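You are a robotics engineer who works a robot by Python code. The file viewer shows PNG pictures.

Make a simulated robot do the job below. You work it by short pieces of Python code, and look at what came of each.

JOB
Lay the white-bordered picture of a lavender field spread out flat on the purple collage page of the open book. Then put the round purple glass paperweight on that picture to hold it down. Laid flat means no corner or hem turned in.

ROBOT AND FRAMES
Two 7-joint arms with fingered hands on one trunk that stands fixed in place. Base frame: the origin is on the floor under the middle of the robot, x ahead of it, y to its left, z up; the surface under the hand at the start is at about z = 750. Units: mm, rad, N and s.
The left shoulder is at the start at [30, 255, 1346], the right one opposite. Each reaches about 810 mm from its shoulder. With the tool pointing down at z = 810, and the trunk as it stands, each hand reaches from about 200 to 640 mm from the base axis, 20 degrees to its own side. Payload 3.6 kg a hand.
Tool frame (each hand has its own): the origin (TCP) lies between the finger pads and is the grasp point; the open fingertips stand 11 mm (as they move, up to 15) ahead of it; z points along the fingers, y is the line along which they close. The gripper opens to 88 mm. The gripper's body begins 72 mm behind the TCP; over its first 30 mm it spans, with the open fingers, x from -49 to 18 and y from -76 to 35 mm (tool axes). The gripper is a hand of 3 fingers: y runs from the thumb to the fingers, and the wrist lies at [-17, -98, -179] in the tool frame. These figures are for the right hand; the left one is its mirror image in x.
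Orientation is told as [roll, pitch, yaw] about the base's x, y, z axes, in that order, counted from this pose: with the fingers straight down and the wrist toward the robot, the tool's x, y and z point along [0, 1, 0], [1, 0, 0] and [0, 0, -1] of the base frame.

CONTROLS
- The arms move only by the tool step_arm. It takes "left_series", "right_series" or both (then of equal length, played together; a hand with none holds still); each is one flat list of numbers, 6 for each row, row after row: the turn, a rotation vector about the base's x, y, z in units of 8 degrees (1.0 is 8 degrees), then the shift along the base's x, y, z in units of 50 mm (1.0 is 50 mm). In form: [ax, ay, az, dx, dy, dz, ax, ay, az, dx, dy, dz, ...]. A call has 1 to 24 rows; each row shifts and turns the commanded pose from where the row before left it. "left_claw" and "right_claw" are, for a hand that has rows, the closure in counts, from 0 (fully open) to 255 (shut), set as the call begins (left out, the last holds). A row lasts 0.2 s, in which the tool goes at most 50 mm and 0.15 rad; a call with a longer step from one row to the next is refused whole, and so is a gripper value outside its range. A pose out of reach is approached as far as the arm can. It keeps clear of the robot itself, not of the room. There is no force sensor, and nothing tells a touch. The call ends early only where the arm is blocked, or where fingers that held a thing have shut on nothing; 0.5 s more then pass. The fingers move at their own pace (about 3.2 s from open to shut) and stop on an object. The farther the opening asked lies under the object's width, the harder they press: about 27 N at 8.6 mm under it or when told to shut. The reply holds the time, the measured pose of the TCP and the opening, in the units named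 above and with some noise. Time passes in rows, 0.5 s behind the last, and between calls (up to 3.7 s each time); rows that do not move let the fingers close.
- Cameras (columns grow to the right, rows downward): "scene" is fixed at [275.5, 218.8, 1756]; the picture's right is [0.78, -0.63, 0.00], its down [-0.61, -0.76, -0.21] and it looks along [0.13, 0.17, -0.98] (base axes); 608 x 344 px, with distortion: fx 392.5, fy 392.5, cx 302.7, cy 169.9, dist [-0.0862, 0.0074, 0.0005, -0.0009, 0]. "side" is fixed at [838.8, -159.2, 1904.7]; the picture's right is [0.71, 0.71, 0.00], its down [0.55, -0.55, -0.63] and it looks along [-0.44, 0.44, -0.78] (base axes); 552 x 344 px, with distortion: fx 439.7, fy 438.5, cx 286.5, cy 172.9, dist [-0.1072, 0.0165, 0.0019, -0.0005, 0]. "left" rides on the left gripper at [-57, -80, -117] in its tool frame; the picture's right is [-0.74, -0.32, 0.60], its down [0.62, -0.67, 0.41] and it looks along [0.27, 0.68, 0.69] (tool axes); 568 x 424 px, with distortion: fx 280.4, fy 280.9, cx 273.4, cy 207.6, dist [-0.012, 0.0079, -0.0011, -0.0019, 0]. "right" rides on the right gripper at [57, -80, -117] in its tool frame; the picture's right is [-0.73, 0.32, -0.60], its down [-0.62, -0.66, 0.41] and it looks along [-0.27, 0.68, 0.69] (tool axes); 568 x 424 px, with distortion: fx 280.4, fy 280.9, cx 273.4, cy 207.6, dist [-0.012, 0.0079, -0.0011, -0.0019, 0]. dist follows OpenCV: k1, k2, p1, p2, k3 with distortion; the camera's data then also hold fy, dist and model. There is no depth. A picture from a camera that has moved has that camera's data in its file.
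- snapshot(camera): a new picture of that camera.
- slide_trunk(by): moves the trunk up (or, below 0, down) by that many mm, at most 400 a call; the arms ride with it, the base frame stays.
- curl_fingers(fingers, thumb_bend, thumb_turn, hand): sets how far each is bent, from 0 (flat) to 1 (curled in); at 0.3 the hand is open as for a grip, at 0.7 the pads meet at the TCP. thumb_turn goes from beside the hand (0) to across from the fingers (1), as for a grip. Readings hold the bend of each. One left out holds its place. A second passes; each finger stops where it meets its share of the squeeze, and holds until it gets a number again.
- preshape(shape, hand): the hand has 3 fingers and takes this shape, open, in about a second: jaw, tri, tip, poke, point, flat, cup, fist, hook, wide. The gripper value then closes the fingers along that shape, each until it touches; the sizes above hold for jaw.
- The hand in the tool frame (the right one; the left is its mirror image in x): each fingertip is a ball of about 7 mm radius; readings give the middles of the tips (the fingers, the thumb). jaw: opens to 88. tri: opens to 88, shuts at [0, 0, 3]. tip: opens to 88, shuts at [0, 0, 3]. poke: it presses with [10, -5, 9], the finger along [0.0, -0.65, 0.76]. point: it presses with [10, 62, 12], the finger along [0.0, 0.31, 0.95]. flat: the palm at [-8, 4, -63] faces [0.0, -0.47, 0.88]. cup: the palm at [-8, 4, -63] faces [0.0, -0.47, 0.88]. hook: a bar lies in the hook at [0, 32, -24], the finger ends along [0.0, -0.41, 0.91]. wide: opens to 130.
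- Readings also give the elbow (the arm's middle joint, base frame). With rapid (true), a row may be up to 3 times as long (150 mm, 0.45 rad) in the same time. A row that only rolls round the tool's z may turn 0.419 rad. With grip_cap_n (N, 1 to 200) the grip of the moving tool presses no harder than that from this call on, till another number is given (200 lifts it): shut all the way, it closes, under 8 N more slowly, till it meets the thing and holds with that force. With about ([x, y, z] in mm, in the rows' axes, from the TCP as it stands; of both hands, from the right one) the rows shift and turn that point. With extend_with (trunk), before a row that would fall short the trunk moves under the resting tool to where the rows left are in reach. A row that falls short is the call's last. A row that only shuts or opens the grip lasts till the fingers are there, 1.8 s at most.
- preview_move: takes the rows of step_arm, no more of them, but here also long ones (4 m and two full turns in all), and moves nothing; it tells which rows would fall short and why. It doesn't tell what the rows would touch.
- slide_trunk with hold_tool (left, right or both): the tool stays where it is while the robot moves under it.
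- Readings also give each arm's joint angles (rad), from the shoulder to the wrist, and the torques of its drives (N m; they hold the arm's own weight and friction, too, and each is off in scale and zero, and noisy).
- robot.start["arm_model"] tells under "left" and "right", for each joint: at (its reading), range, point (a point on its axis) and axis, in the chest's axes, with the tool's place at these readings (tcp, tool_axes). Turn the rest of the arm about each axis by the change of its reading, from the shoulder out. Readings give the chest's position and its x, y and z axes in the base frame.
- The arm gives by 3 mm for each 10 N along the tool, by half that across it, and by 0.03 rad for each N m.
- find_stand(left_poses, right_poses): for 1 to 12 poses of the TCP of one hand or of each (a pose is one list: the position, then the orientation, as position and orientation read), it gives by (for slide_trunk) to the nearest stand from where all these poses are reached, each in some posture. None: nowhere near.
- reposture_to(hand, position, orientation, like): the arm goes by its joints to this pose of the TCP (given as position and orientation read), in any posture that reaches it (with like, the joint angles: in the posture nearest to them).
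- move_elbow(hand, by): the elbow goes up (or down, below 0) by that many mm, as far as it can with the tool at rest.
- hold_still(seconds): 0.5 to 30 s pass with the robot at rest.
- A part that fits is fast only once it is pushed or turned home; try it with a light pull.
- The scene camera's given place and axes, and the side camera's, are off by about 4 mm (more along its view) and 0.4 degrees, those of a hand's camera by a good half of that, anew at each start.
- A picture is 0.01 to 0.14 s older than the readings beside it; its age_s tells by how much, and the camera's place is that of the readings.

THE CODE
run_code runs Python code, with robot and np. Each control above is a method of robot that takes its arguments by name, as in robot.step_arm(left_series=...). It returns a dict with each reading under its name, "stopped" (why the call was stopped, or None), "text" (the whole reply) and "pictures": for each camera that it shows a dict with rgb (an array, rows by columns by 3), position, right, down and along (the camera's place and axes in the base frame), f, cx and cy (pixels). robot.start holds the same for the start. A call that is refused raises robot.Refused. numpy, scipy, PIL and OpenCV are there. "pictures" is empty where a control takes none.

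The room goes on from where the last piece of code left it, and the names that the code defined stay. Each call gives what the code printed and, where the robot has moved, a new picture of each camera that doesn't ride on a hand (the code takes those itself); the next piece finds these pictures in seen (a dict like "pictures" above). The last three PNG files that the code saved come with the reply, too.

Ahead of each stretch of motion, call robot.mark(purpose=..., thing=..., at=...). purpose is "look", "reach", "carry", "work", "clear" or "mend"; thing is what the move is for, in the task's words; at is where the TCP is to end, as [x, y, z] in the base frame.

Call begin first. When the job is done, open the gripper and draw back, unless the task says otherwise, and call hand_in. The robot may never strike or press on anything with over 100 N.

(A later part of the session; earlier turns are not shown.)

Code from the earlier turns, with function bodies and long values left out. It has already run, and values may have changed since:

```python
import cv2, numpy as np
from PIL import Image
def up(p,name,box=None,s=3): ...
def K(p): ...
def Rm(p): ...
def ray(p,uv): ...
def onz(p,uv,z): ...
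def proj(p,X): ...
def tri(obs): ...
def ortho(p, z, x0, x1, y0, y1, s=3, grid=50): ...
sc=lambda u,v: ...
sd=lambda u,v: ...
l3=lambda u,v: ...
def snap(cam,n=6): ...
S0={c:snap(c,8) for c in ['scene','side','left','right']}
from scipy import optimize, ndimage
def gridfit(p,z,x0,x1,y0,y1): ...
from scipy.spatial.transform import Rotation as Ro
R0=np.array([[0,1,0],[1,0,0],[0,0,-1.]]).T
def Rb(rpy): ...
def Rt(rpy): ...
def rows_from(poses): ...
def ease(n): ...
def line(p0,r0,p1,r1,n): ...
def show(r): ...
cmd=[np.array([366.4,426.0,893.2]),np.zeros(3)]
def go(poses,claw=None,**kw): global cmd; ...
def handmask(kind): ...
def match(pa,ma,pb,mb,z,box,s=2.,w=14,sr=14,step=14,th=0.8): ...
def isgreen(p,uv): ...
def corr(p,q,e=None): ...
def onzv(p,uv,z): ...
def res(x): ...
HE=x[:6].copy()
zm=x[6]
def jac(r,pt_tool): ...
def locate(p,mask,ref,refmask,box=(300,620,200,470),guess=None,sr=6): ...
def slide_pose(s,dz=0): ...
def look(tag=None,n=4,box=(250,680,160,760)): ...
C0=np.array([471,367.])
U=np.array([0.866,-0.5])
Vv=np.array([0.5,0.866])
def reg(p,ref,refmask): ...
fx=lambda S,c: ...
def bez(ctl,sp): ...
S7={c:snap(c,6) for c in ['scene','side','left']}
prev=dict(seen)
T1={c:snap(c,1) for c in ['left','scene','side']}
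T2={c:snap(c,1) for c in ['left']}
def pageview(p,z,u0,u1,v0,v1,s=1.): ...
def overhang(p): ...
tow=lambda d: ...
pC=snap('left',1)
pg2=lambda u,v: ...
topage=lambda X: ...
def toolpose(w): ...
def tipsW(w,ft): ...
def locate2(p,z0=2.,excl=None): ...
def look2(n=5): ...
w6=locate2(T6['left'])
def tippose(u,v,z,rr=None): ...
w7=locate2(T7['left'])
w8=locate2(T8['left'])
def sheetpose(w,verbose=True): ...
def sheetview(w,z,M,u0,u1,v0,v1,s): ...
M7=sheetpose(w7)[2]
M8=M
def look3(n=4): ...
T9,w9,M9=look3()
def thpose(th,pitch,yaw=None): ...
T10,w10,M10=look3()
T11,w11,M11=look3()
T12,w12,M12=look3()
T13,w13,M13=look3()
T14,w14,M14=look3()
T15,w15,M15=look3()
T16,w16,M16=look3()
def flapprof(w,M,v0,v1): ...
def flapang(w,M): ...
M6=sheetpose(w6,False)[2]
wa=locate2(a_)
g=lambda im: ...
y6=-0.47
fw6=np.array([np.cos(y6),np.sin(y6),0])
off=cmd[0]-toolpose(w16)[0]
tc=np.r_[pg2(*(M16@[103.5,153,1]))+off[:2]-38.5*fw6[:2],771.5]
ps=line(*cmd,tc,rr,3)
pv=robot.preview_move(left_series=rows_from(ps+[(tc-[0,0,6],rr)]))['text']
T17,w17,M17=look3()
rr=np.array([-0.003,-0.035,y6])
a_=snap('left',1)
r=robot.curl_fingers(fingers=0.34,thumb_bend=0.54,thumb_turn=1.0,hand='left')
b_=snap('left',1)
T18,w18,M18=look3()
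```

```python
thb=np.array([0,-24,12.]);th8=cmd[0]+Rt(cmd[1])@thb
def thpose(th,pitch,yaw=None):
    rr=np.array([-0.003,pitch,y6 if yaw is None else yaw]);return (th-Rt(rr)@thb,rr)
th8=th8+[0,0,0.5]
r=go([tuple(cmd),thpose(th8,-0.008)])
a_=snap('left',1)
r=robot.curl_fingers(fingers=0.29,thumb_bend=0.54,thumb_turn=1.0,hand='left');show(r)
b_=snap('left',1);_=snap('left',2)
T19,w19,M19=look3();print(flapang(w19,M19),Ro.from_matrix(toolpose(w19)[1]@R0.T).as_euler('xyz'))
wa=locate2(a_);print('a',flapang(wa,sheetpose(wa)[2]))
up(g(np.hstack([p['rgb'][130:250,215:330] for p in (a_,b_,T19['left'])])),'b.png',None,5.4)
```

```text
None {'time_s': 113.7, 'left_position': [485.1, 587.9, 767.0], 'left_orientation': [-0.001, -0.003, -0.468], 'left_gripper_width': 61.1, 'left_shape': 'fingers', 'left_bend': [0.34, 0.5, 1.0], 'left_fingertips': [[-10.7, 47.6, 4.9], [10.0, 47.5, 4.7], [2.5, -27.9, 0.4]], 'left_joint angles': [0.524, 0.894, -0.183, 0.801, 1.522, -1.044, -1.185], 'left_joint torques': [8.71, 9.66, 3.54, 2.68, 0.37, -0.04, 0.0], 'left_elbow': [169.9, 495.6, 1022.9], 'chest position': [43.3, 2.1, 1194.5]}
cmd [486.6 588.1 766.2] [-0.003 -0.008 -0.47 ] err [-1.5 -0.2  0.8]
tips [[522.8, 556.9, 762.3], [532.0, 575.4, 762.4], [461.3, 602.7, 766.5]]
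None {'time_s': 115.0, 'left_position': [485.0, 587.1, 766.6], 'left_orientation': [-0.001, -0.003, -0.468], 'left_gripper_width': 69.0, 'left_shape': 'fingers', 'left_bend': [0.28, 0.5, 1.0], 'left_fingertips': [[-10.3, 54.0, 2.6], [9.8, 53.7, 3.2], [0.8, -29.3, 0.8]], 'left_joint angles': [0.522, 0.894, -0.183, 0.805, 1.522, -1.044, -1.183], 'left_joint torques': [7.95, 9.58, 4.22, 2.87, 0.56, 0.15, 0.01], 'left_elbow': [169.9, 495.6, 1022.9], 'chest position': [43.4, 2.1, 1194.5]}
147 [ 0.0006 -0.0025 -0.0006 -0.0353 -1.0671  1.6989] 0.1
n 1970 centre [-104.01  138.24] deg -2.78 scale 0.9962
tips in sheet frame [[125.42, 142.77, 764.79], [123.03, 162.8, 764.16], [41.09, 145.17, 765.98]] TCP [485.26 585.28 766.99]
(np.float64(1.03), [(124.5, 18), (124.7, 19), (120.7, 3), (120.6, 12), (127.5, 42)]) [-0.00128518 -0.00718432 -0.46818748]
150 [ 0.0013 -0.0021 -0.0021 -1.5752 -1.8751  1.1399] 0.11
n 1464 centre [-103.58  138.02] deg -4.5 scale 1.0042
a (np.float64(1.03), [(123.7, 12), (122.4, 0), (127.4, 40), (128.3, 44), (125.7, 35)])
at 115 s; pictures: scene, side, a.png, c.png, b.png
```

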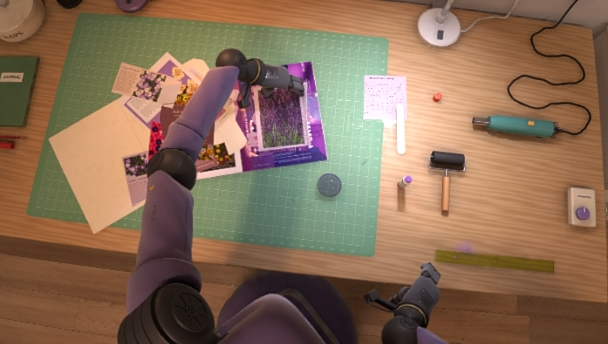

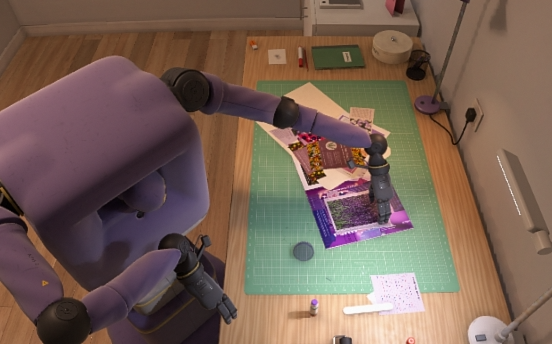

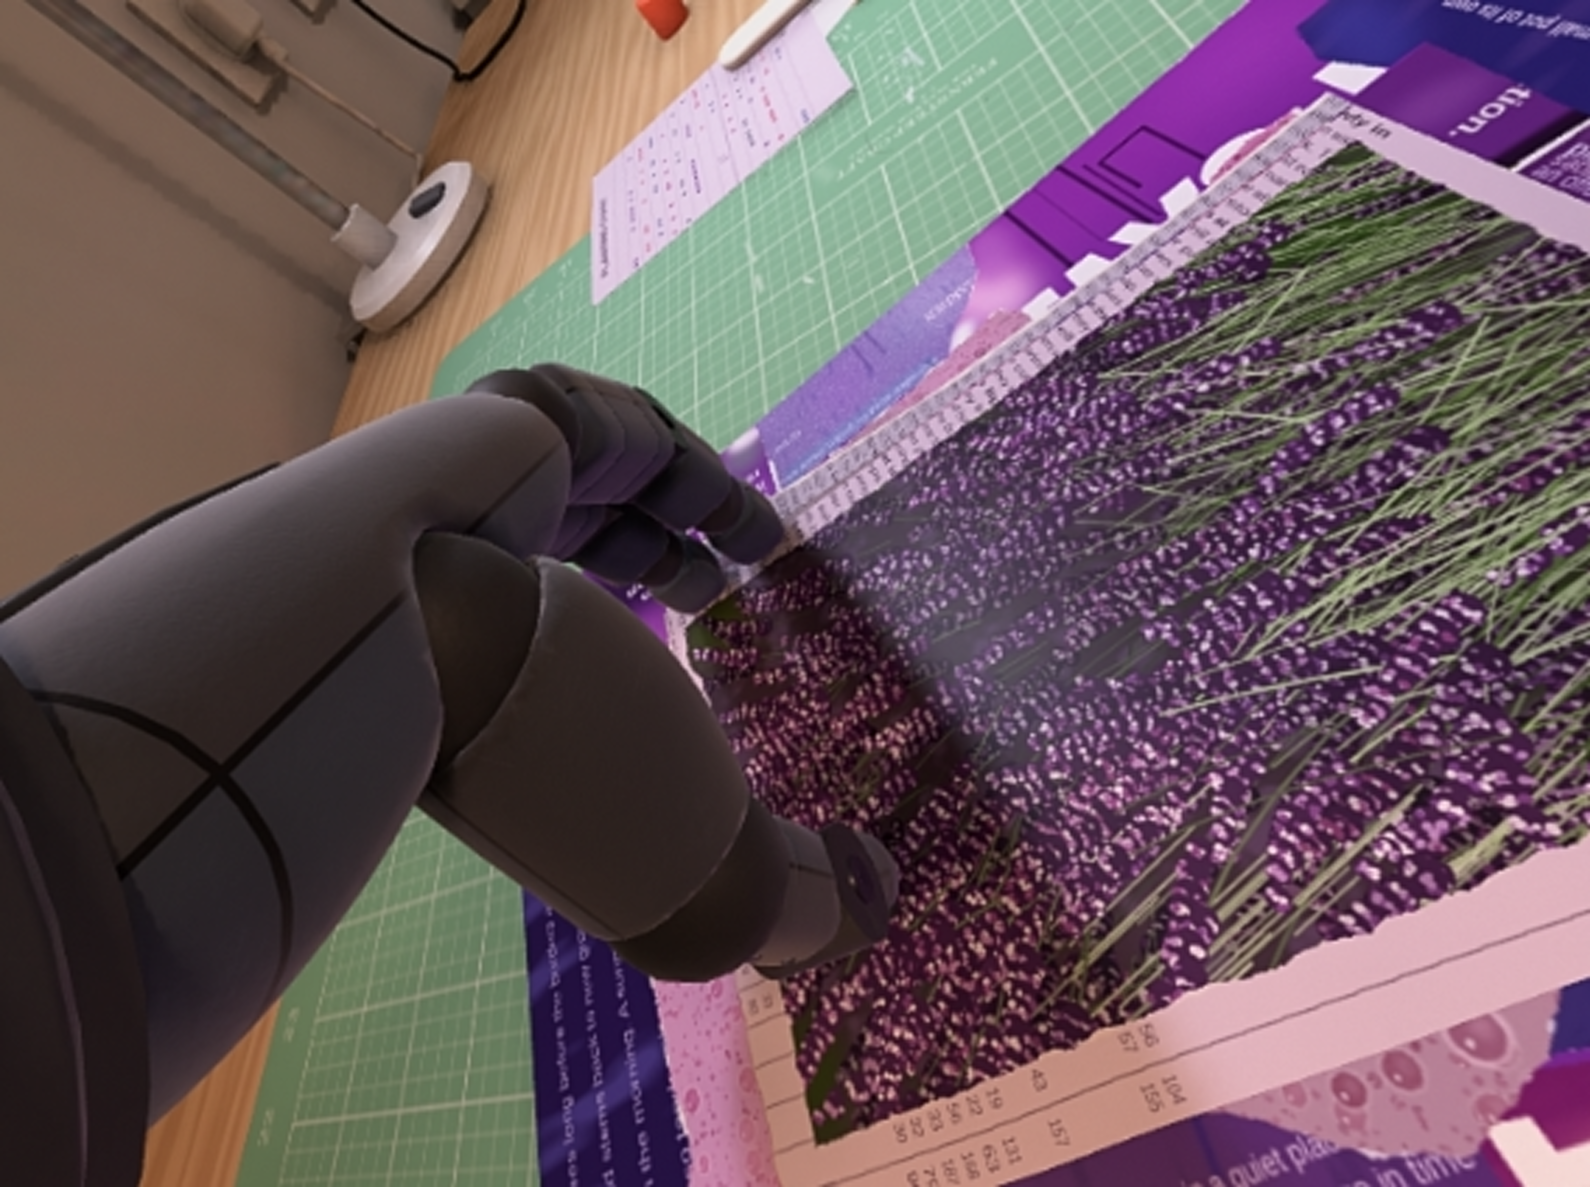

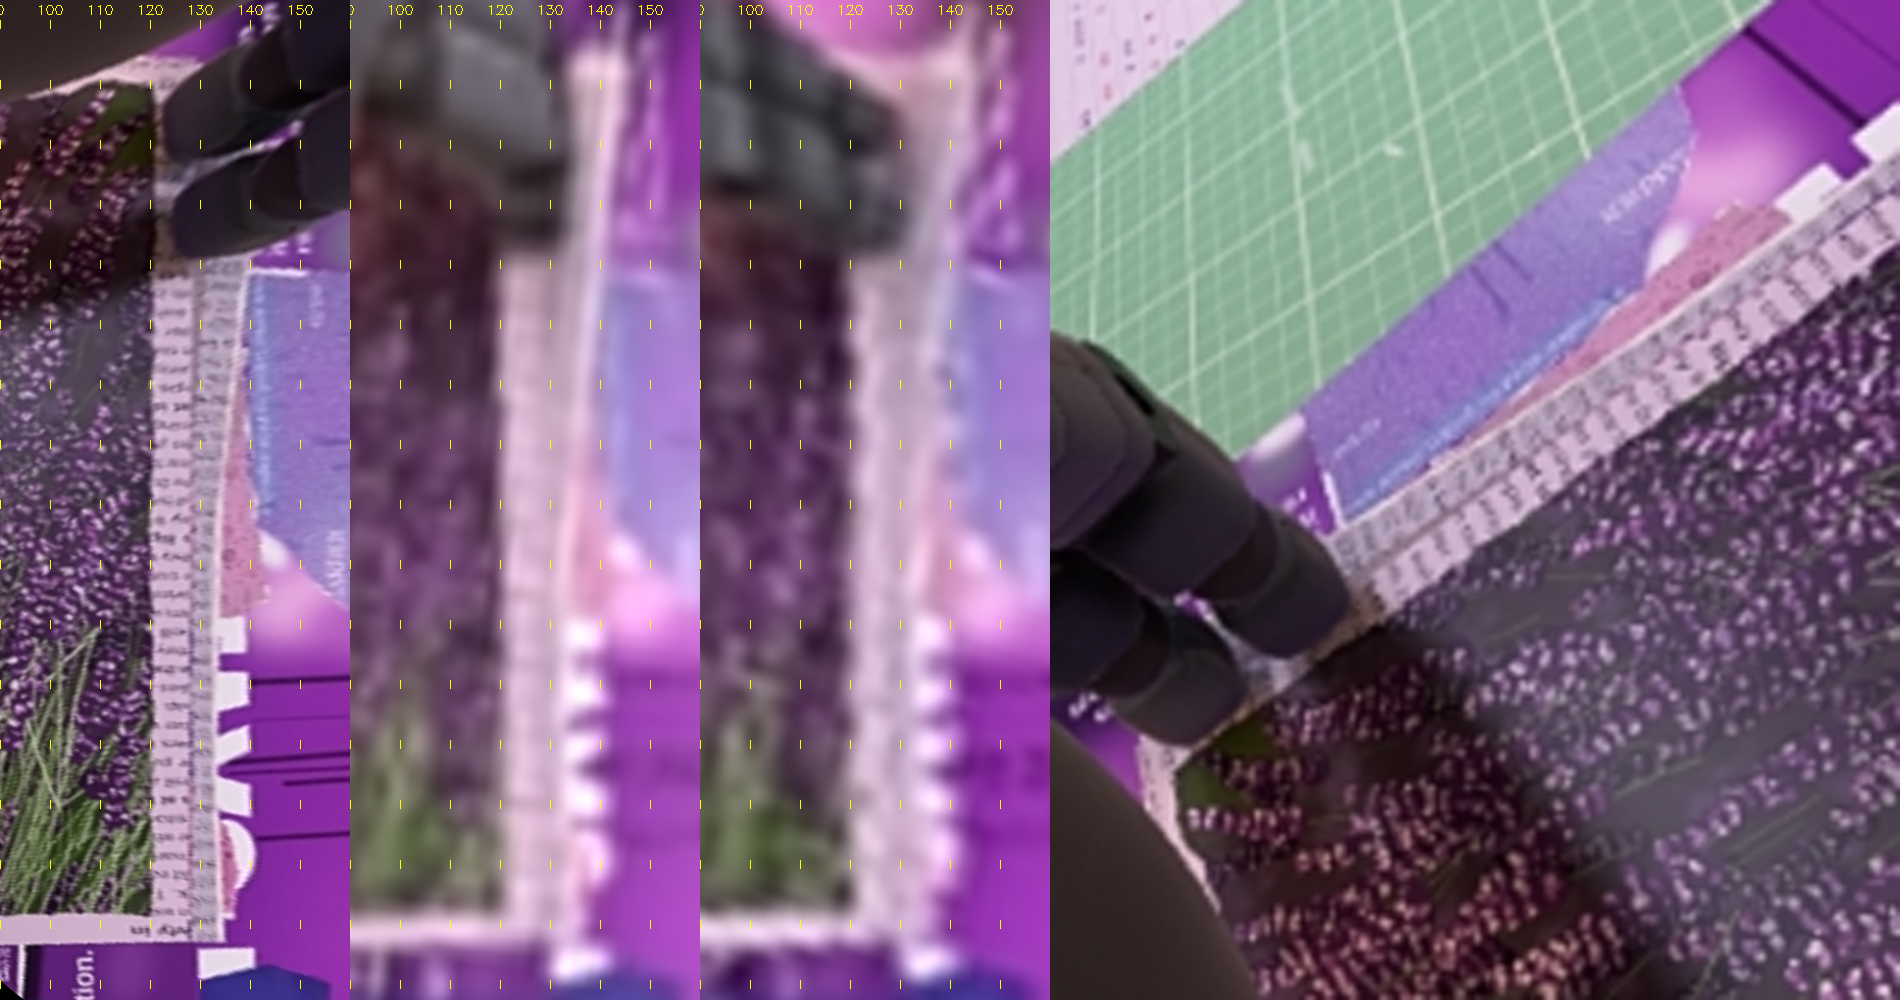

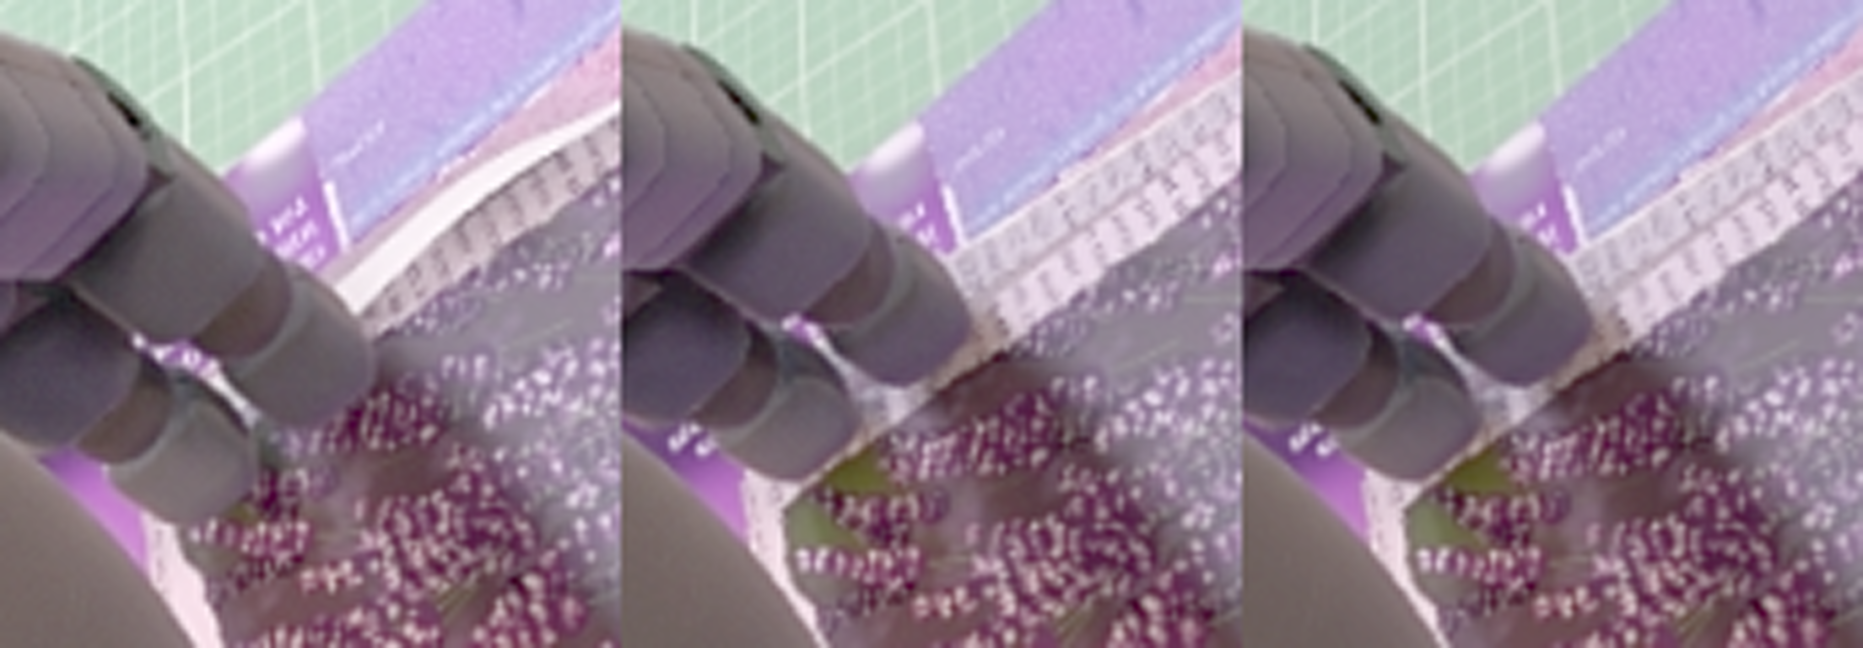

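```python
wc=locate2(pC);Mc=sheetpose(wc)[2]
wt=locate2(T2['left']);Mt2=sheetpose(wt)[2]
wt1=locate2(T1['left']);Mt1=sheetpose(wt1)[2]
Image.fromarray(np.hstack([sheetview(wc,zm+3.8,Mc,20,120,40,140,8),sheetview(wt,zm+3.8,Mt2,20,120,40,140,8)])).save('a.png')
Mp=Mt1.copy();Mp[0,2]-=15.5
Image.fromarray(np.hstack([sheetview(fx(prev,'scene'),zm+3.8,Mp,-10,140,-10,190,4),sheetview(fx(T1,'scene'),zm+3.8,Mt1,-10,140,-10,190,4),sheetview(fx(T1,'side'),zm+3.8,Mt1,-10,140,-10,190,4)])).save('b.png')
up(a_,'c.png',None,2.8)
print(cv2.invertAffineTransform(Mc)@np.r_[topage(toolpose(wc)[0])[:2],1])
```

```text
107 [ 0.0004  0.0038  0.0007 -0.2061 -1.4695  1.467 ] 0.11
n 1661 centre [-26.59 142.92] deg 1.21 scale 0.9965
554 [ 0.0005 -0.0003 -0.0015 -0.3029 -0.5034  0.2607] 0.06
n 65 centre [-39.66 142.02] deg -1.17 scale 0.9963
556 [ 0.0003 -0.0003 -0.0015 -0.3116 -0.4668  0.2643] 0.07
n 67 centre [-42.39 141.93] deg -0.74 scale 0.9981
[71.90624638 88.27234361]
at 115 s; pictures: a.png, b.png, c.png
```

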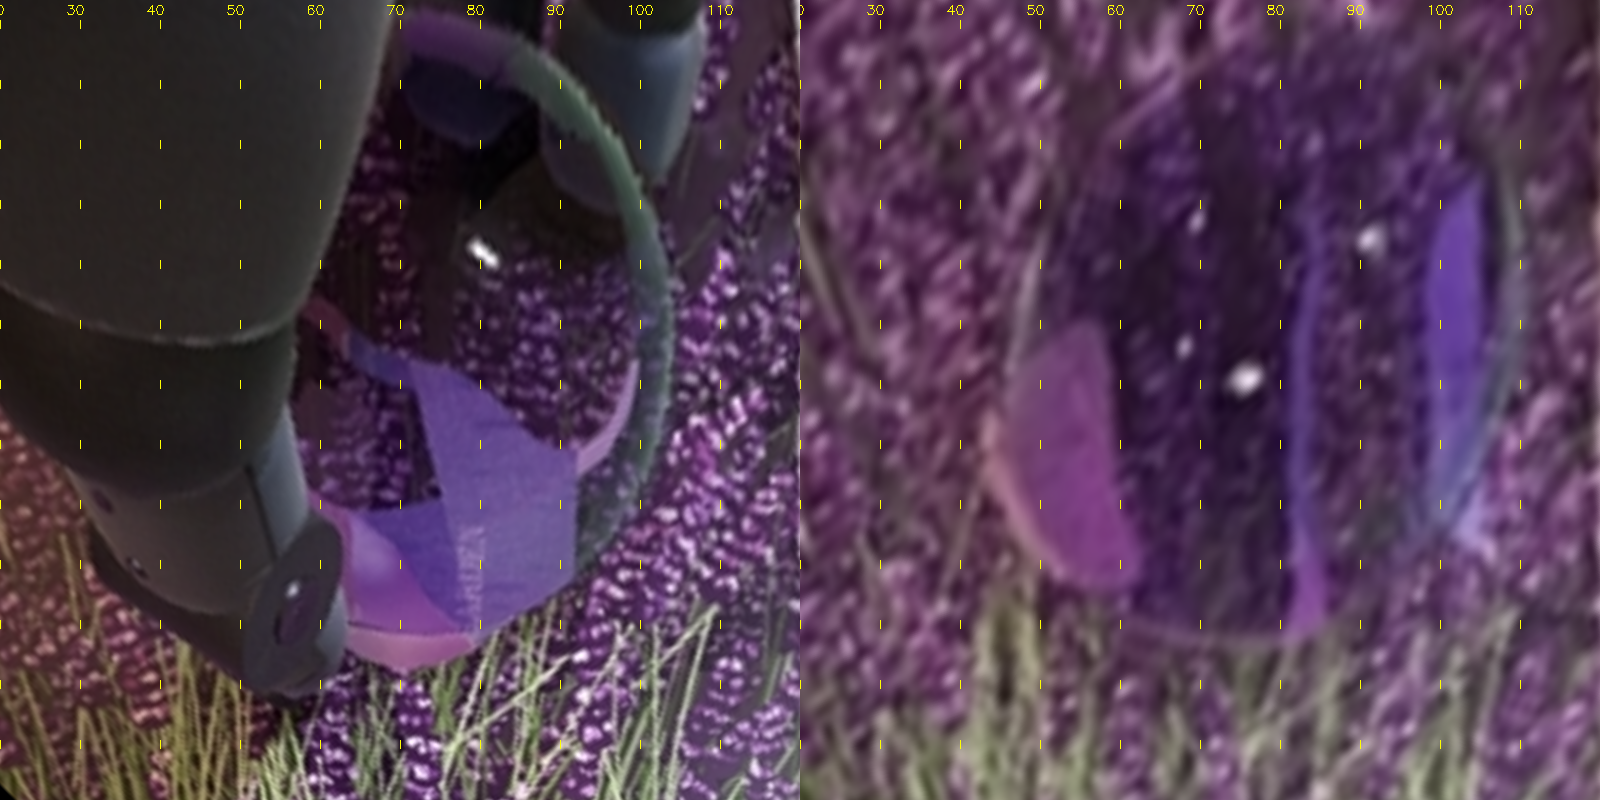

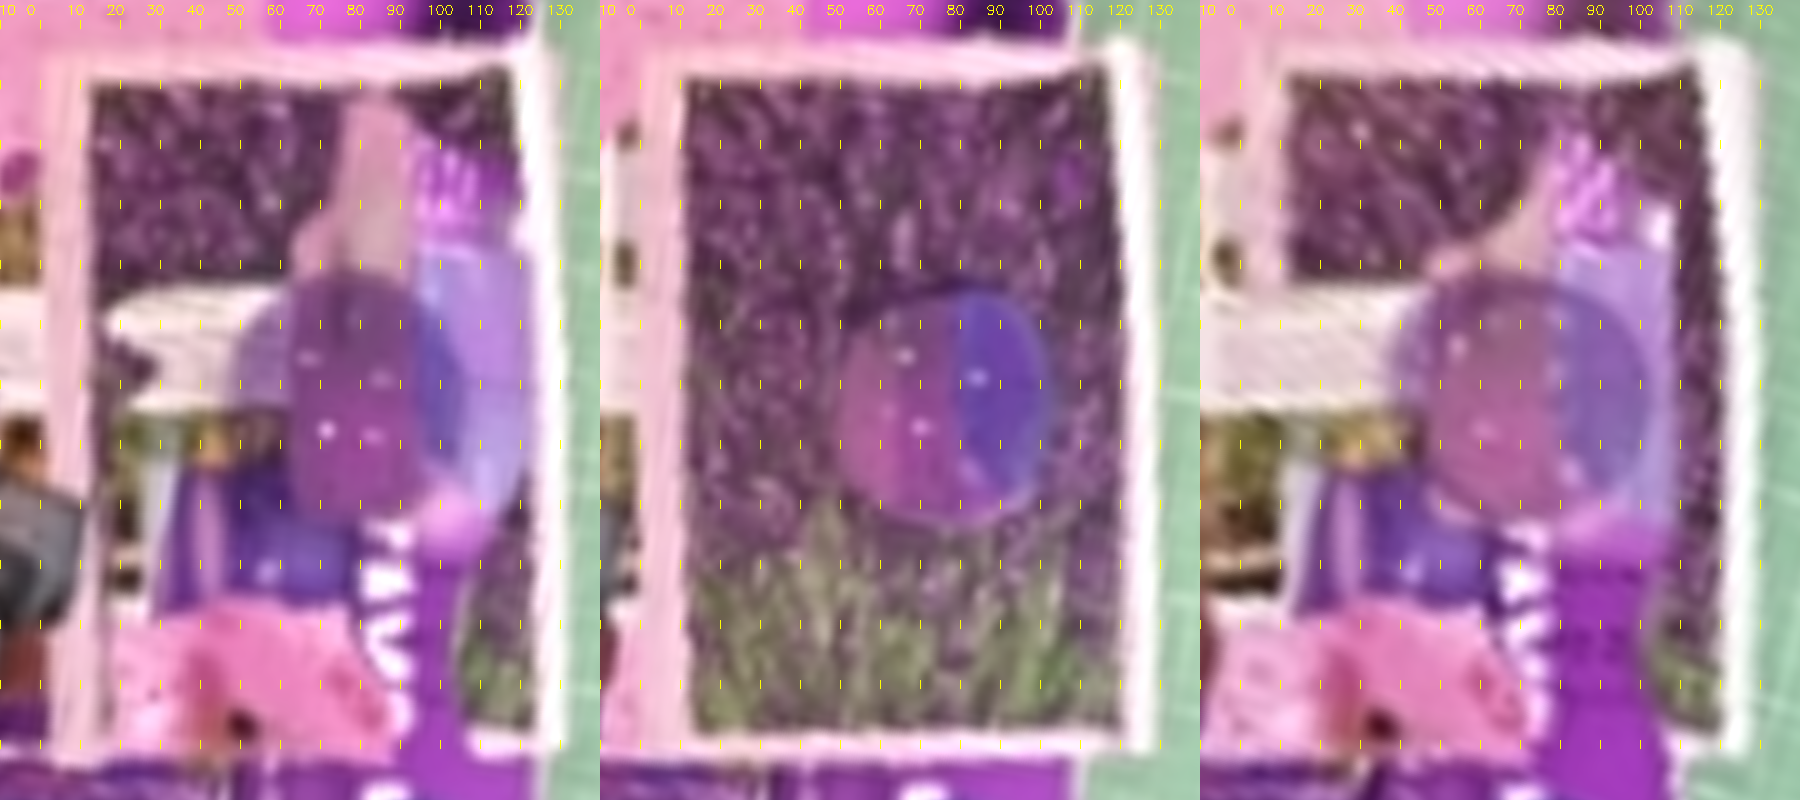

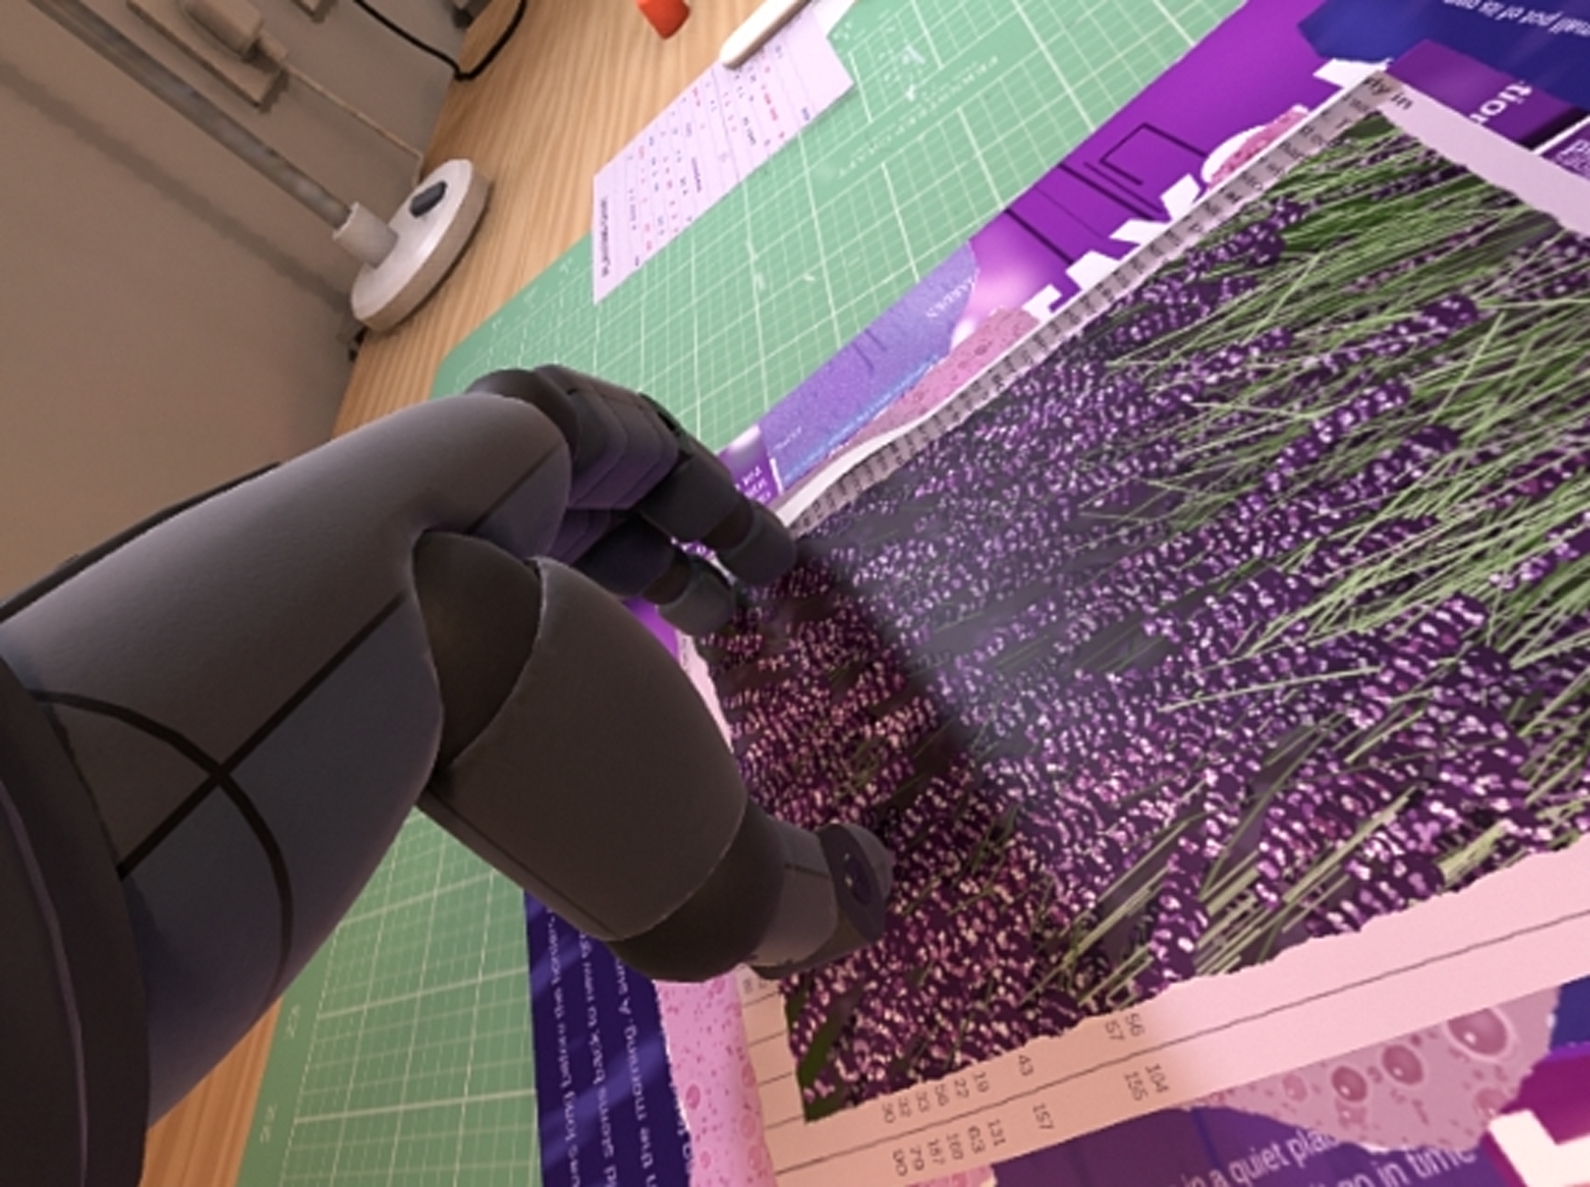

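```python
Mt=np.array([[1,0,-113-66.],[0,1,139-89.]])
tl=cv2.invertAffineTransform(M19)@np.r_[topage(toolpose(w19)[0])[:2],1]
d=tow(Mt@np.r_[tl,1]-M19@np.r_[tl,1]);print(d)
c0=cmd[0]+[0,0,-0.9];r0=np.array([-0.003,0.012,y6]);r1=r0+[0,0,np.radians(2.8)]
robot.mark(purpose='mend',thing='picture of a lavender field',at=[float(round(v)) for v in c0+np.r_[d,0]])
ps=[tuple(cmd),(c0,r0)]+[(c0+np.r_[d*s,0],r0+(r1-r0)*s) for s in (0.2,0.6,0.92,1)]+[(c0+np.r_[d,5],r1),(c0+np.r_[d,16],r1)]
r=go(ps)
rk=np.array([0,0,0.15])
robot.mark(purpose='reach',thing='round purple glass paperweight',at=[432,318,765])
pts,ds,Lt=bez([cmd[0],cmd[0]+[-10,-60,50],[436,360,840],[432,318,808]],[14,30,40,43,43,43,40,30,17,7])
ps=[tuple(cmd)]+[(p,cmd[1]+(rk-cmd[1])*d_) for p,d_ in zip(pts,ds)]
r=go(ps,claw=0)
T20=look2()
Image.fromarray(np.hstack([ortho(fx(T20,'side'),zm,372,492,258,378,s=6,grid=10),ortho(corr(T20['left'],HE),752,372,492,258,378,s=6,grid=10)])).save('c.png')
```

```text
[-9.57766326  6.99131492]
None {'time_s': 117.7, 'left_position': [476.0, 595.5, 782.5], 'left_orientation': [-0.004, 0.018, -0.427], 'left_gripper_width': 65.7, 'left_shape': 'fingers', 'left_bend': [0.28, 0.59, 1.0], 'left_fingertips': [[-10.3, 54.0, 2.6], [9.8, 53.7, 3.2], [-0.3, -26.1, 2.8]], 'left_joint angles': [0.461, 0.948, -0.166, 0.901, 1.513, -1.04, -1.072], 'left_joint torques': [8.19, 10.06, 4.41, 2.7, 0.5, 0.04, 0.01], 'left_elbow': [153.3, 501.5, 1029.1], 'chest position': [43.4, 2.1, 1194.6]}
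cmd [477.  595.1 781.3] [-0.003  0.012 -0.421] err [-1.   0.4  1.2]
tips [[520.8, 563.8, 779.0], [528.9, 582.2, 778.3], [452.1, 606.0, 780.2]]
None {'time_s': 120.1, 'left_position': [430.2, 316.8, 810.2], 'left_orientation': [0.002, 0.001, 0.151], 'left_gripper_width': 82.9, 'left_shape': 'jaw', 'left_bend': [0.3, 0.34, 0.97], 'left_fingertips': [[-10.1, 51.9, 3.7], [10.0, 51.9, 3.8], [-0.7, -50.7, 1.7]], 'left_joint angles': [0.061, 0.726, -0.283, 2.122, 0.265, -1.281, 0.737], 'left_joint torques': [5.15, 5.28, 3.86, 4.56, -0.35, 0.24, 0.04], 'left_elbow': [76.9, 455.1, 955.6], 'chest position': [42.3, 1.7, 1197.1]}
cmd [432. 318. 808.] [0.   0.   0.15] err [-1.8 -1.2  2.2]
tips [[483.0, 314.6, 806.4], [480.0, 334.5, 806.4], [380.2, 308.5, 808.5]]
at 120 s; pictures: scene, side, a.png, b.png, c.png
```

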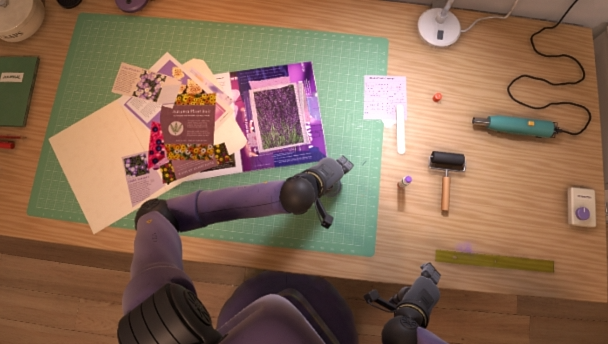

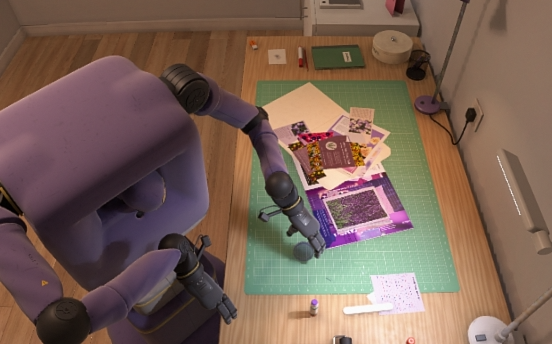

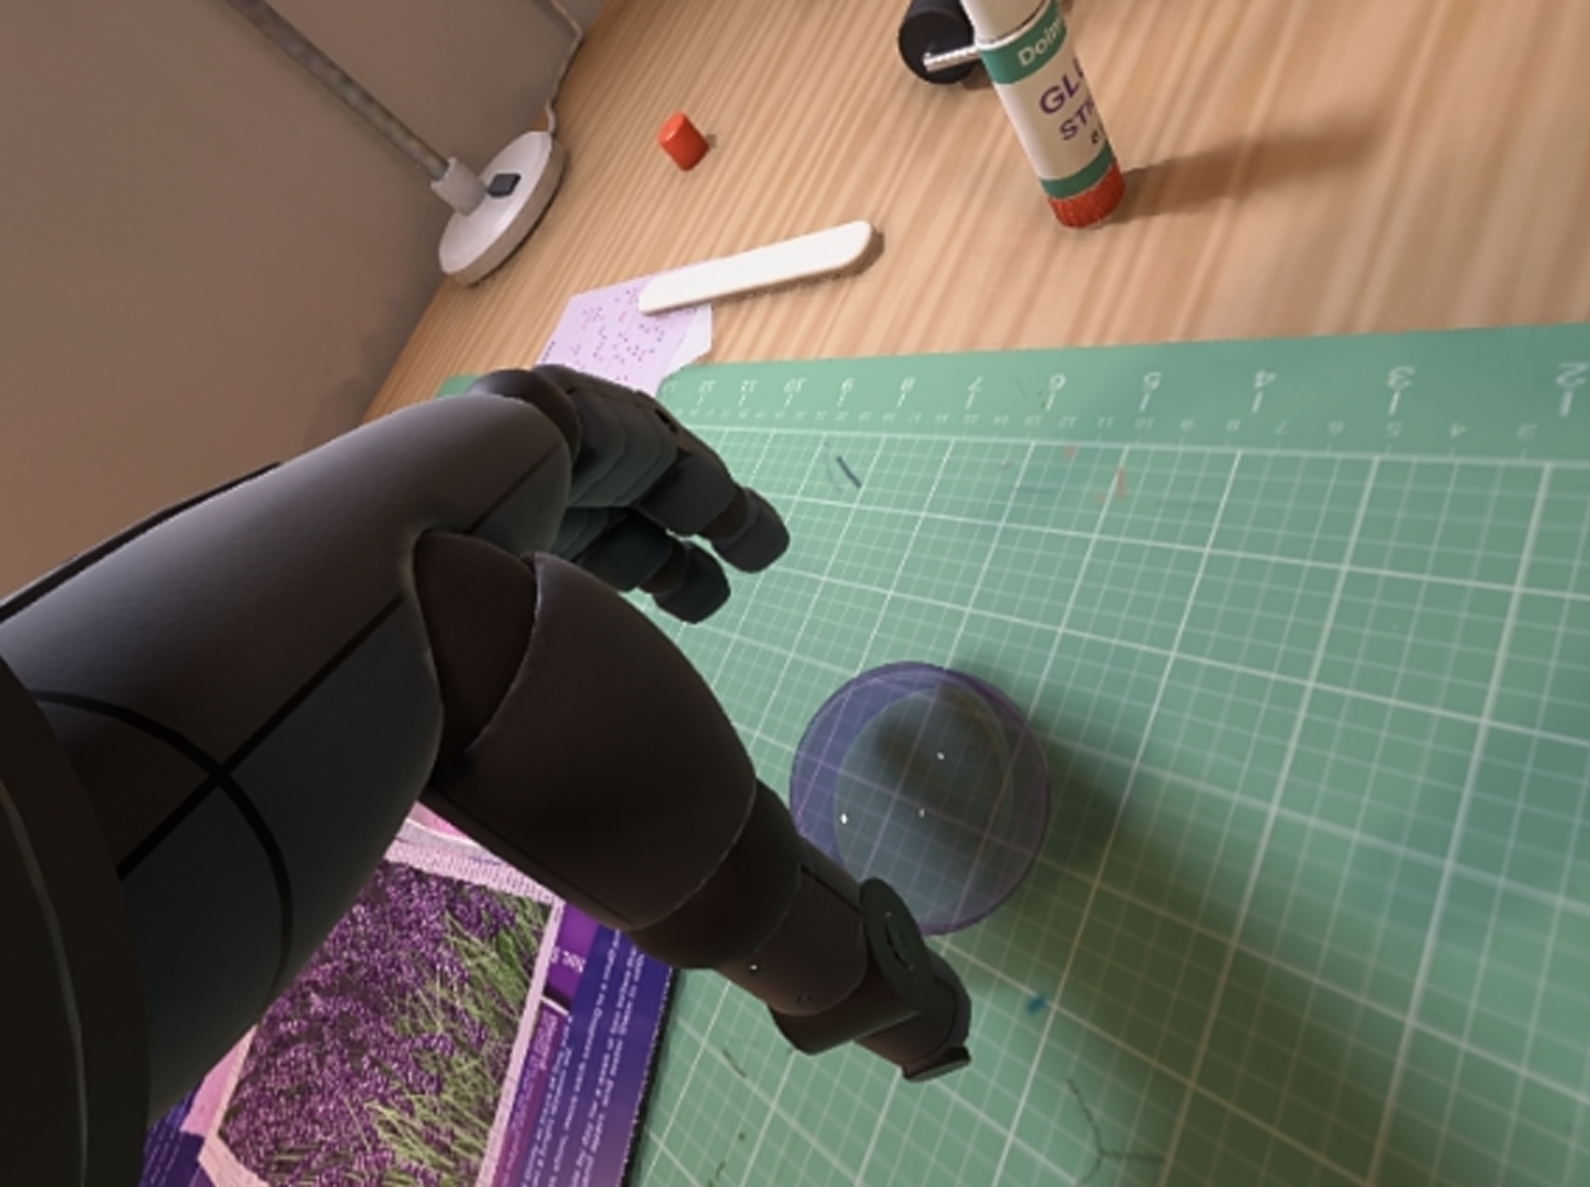

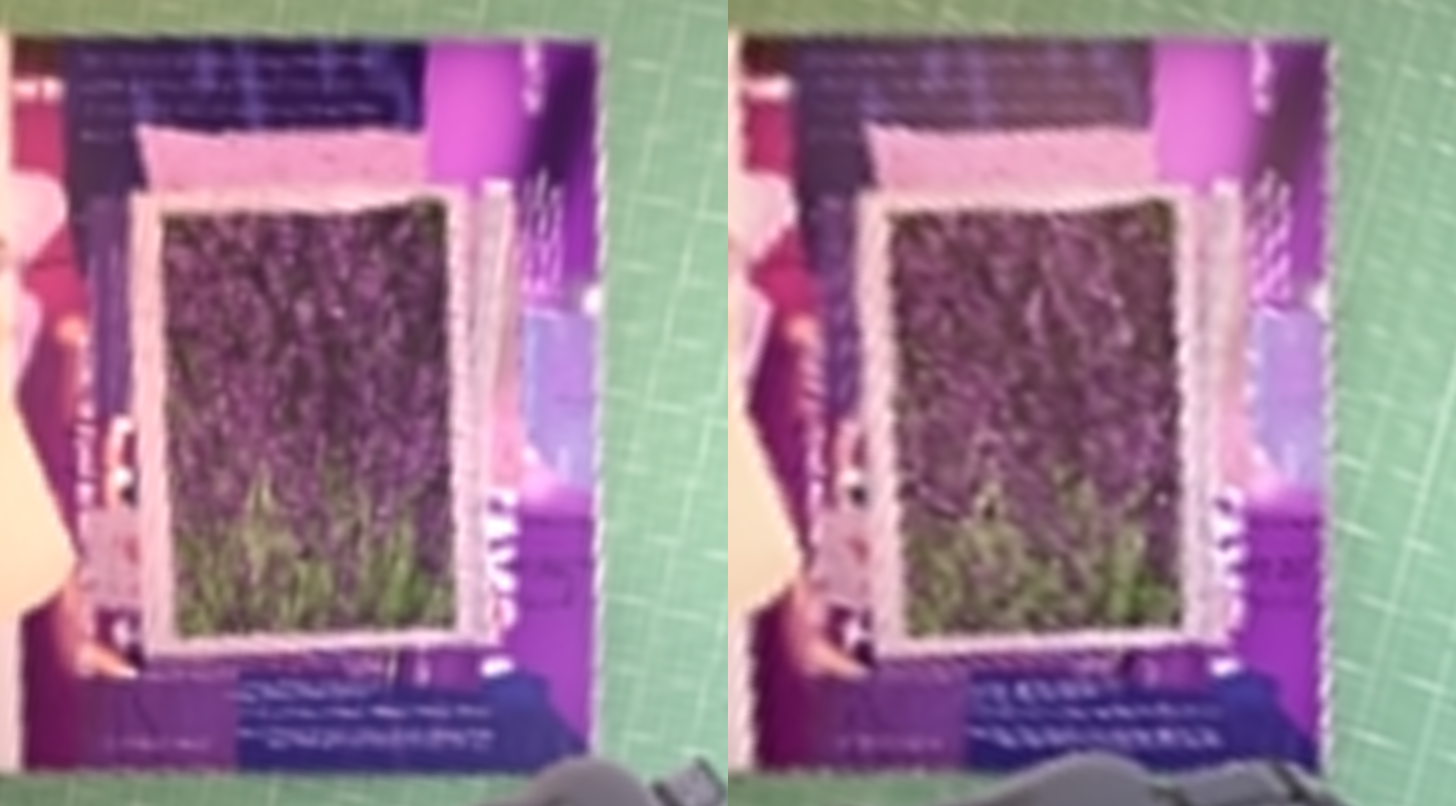

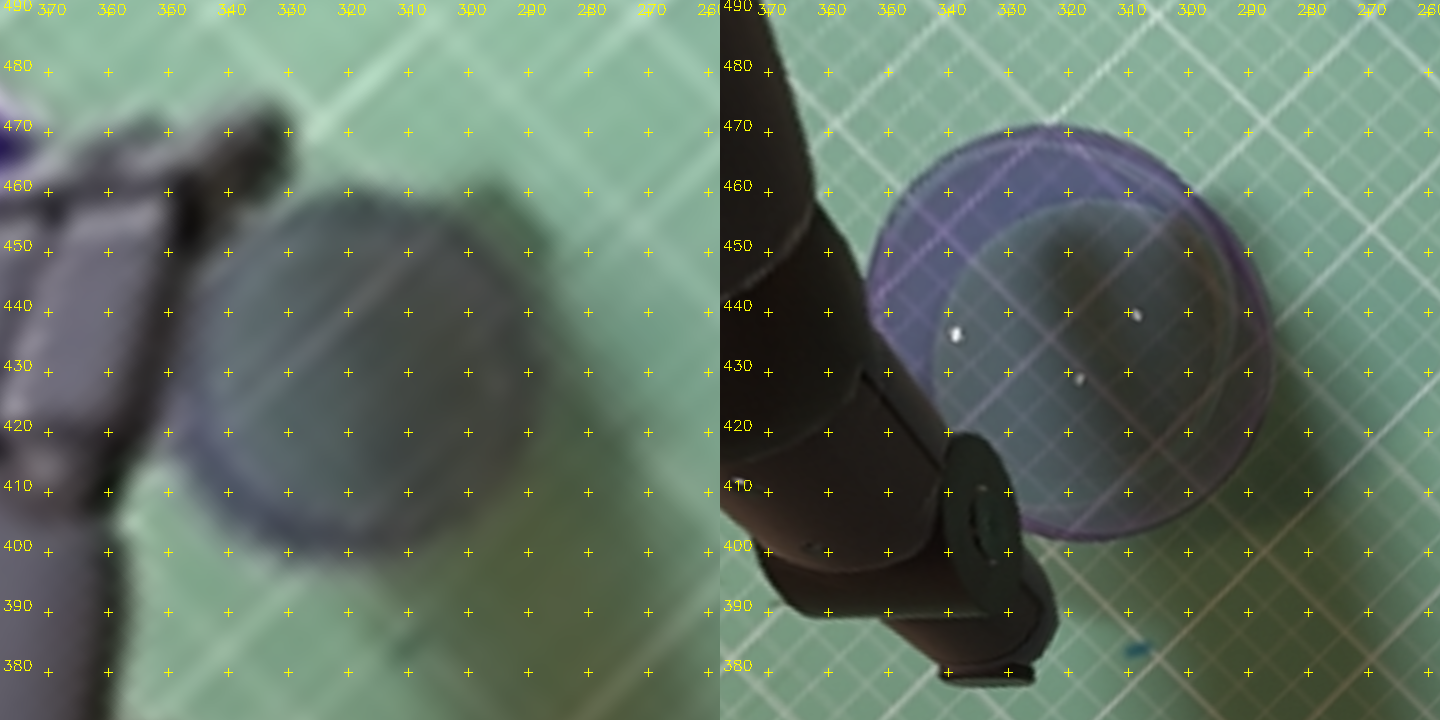

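```python
T=look2(2)
up(T['scene'],'c.png',None,2.5)
```

```text
at 120 s; pictures: a.png, b.png, c.png
```

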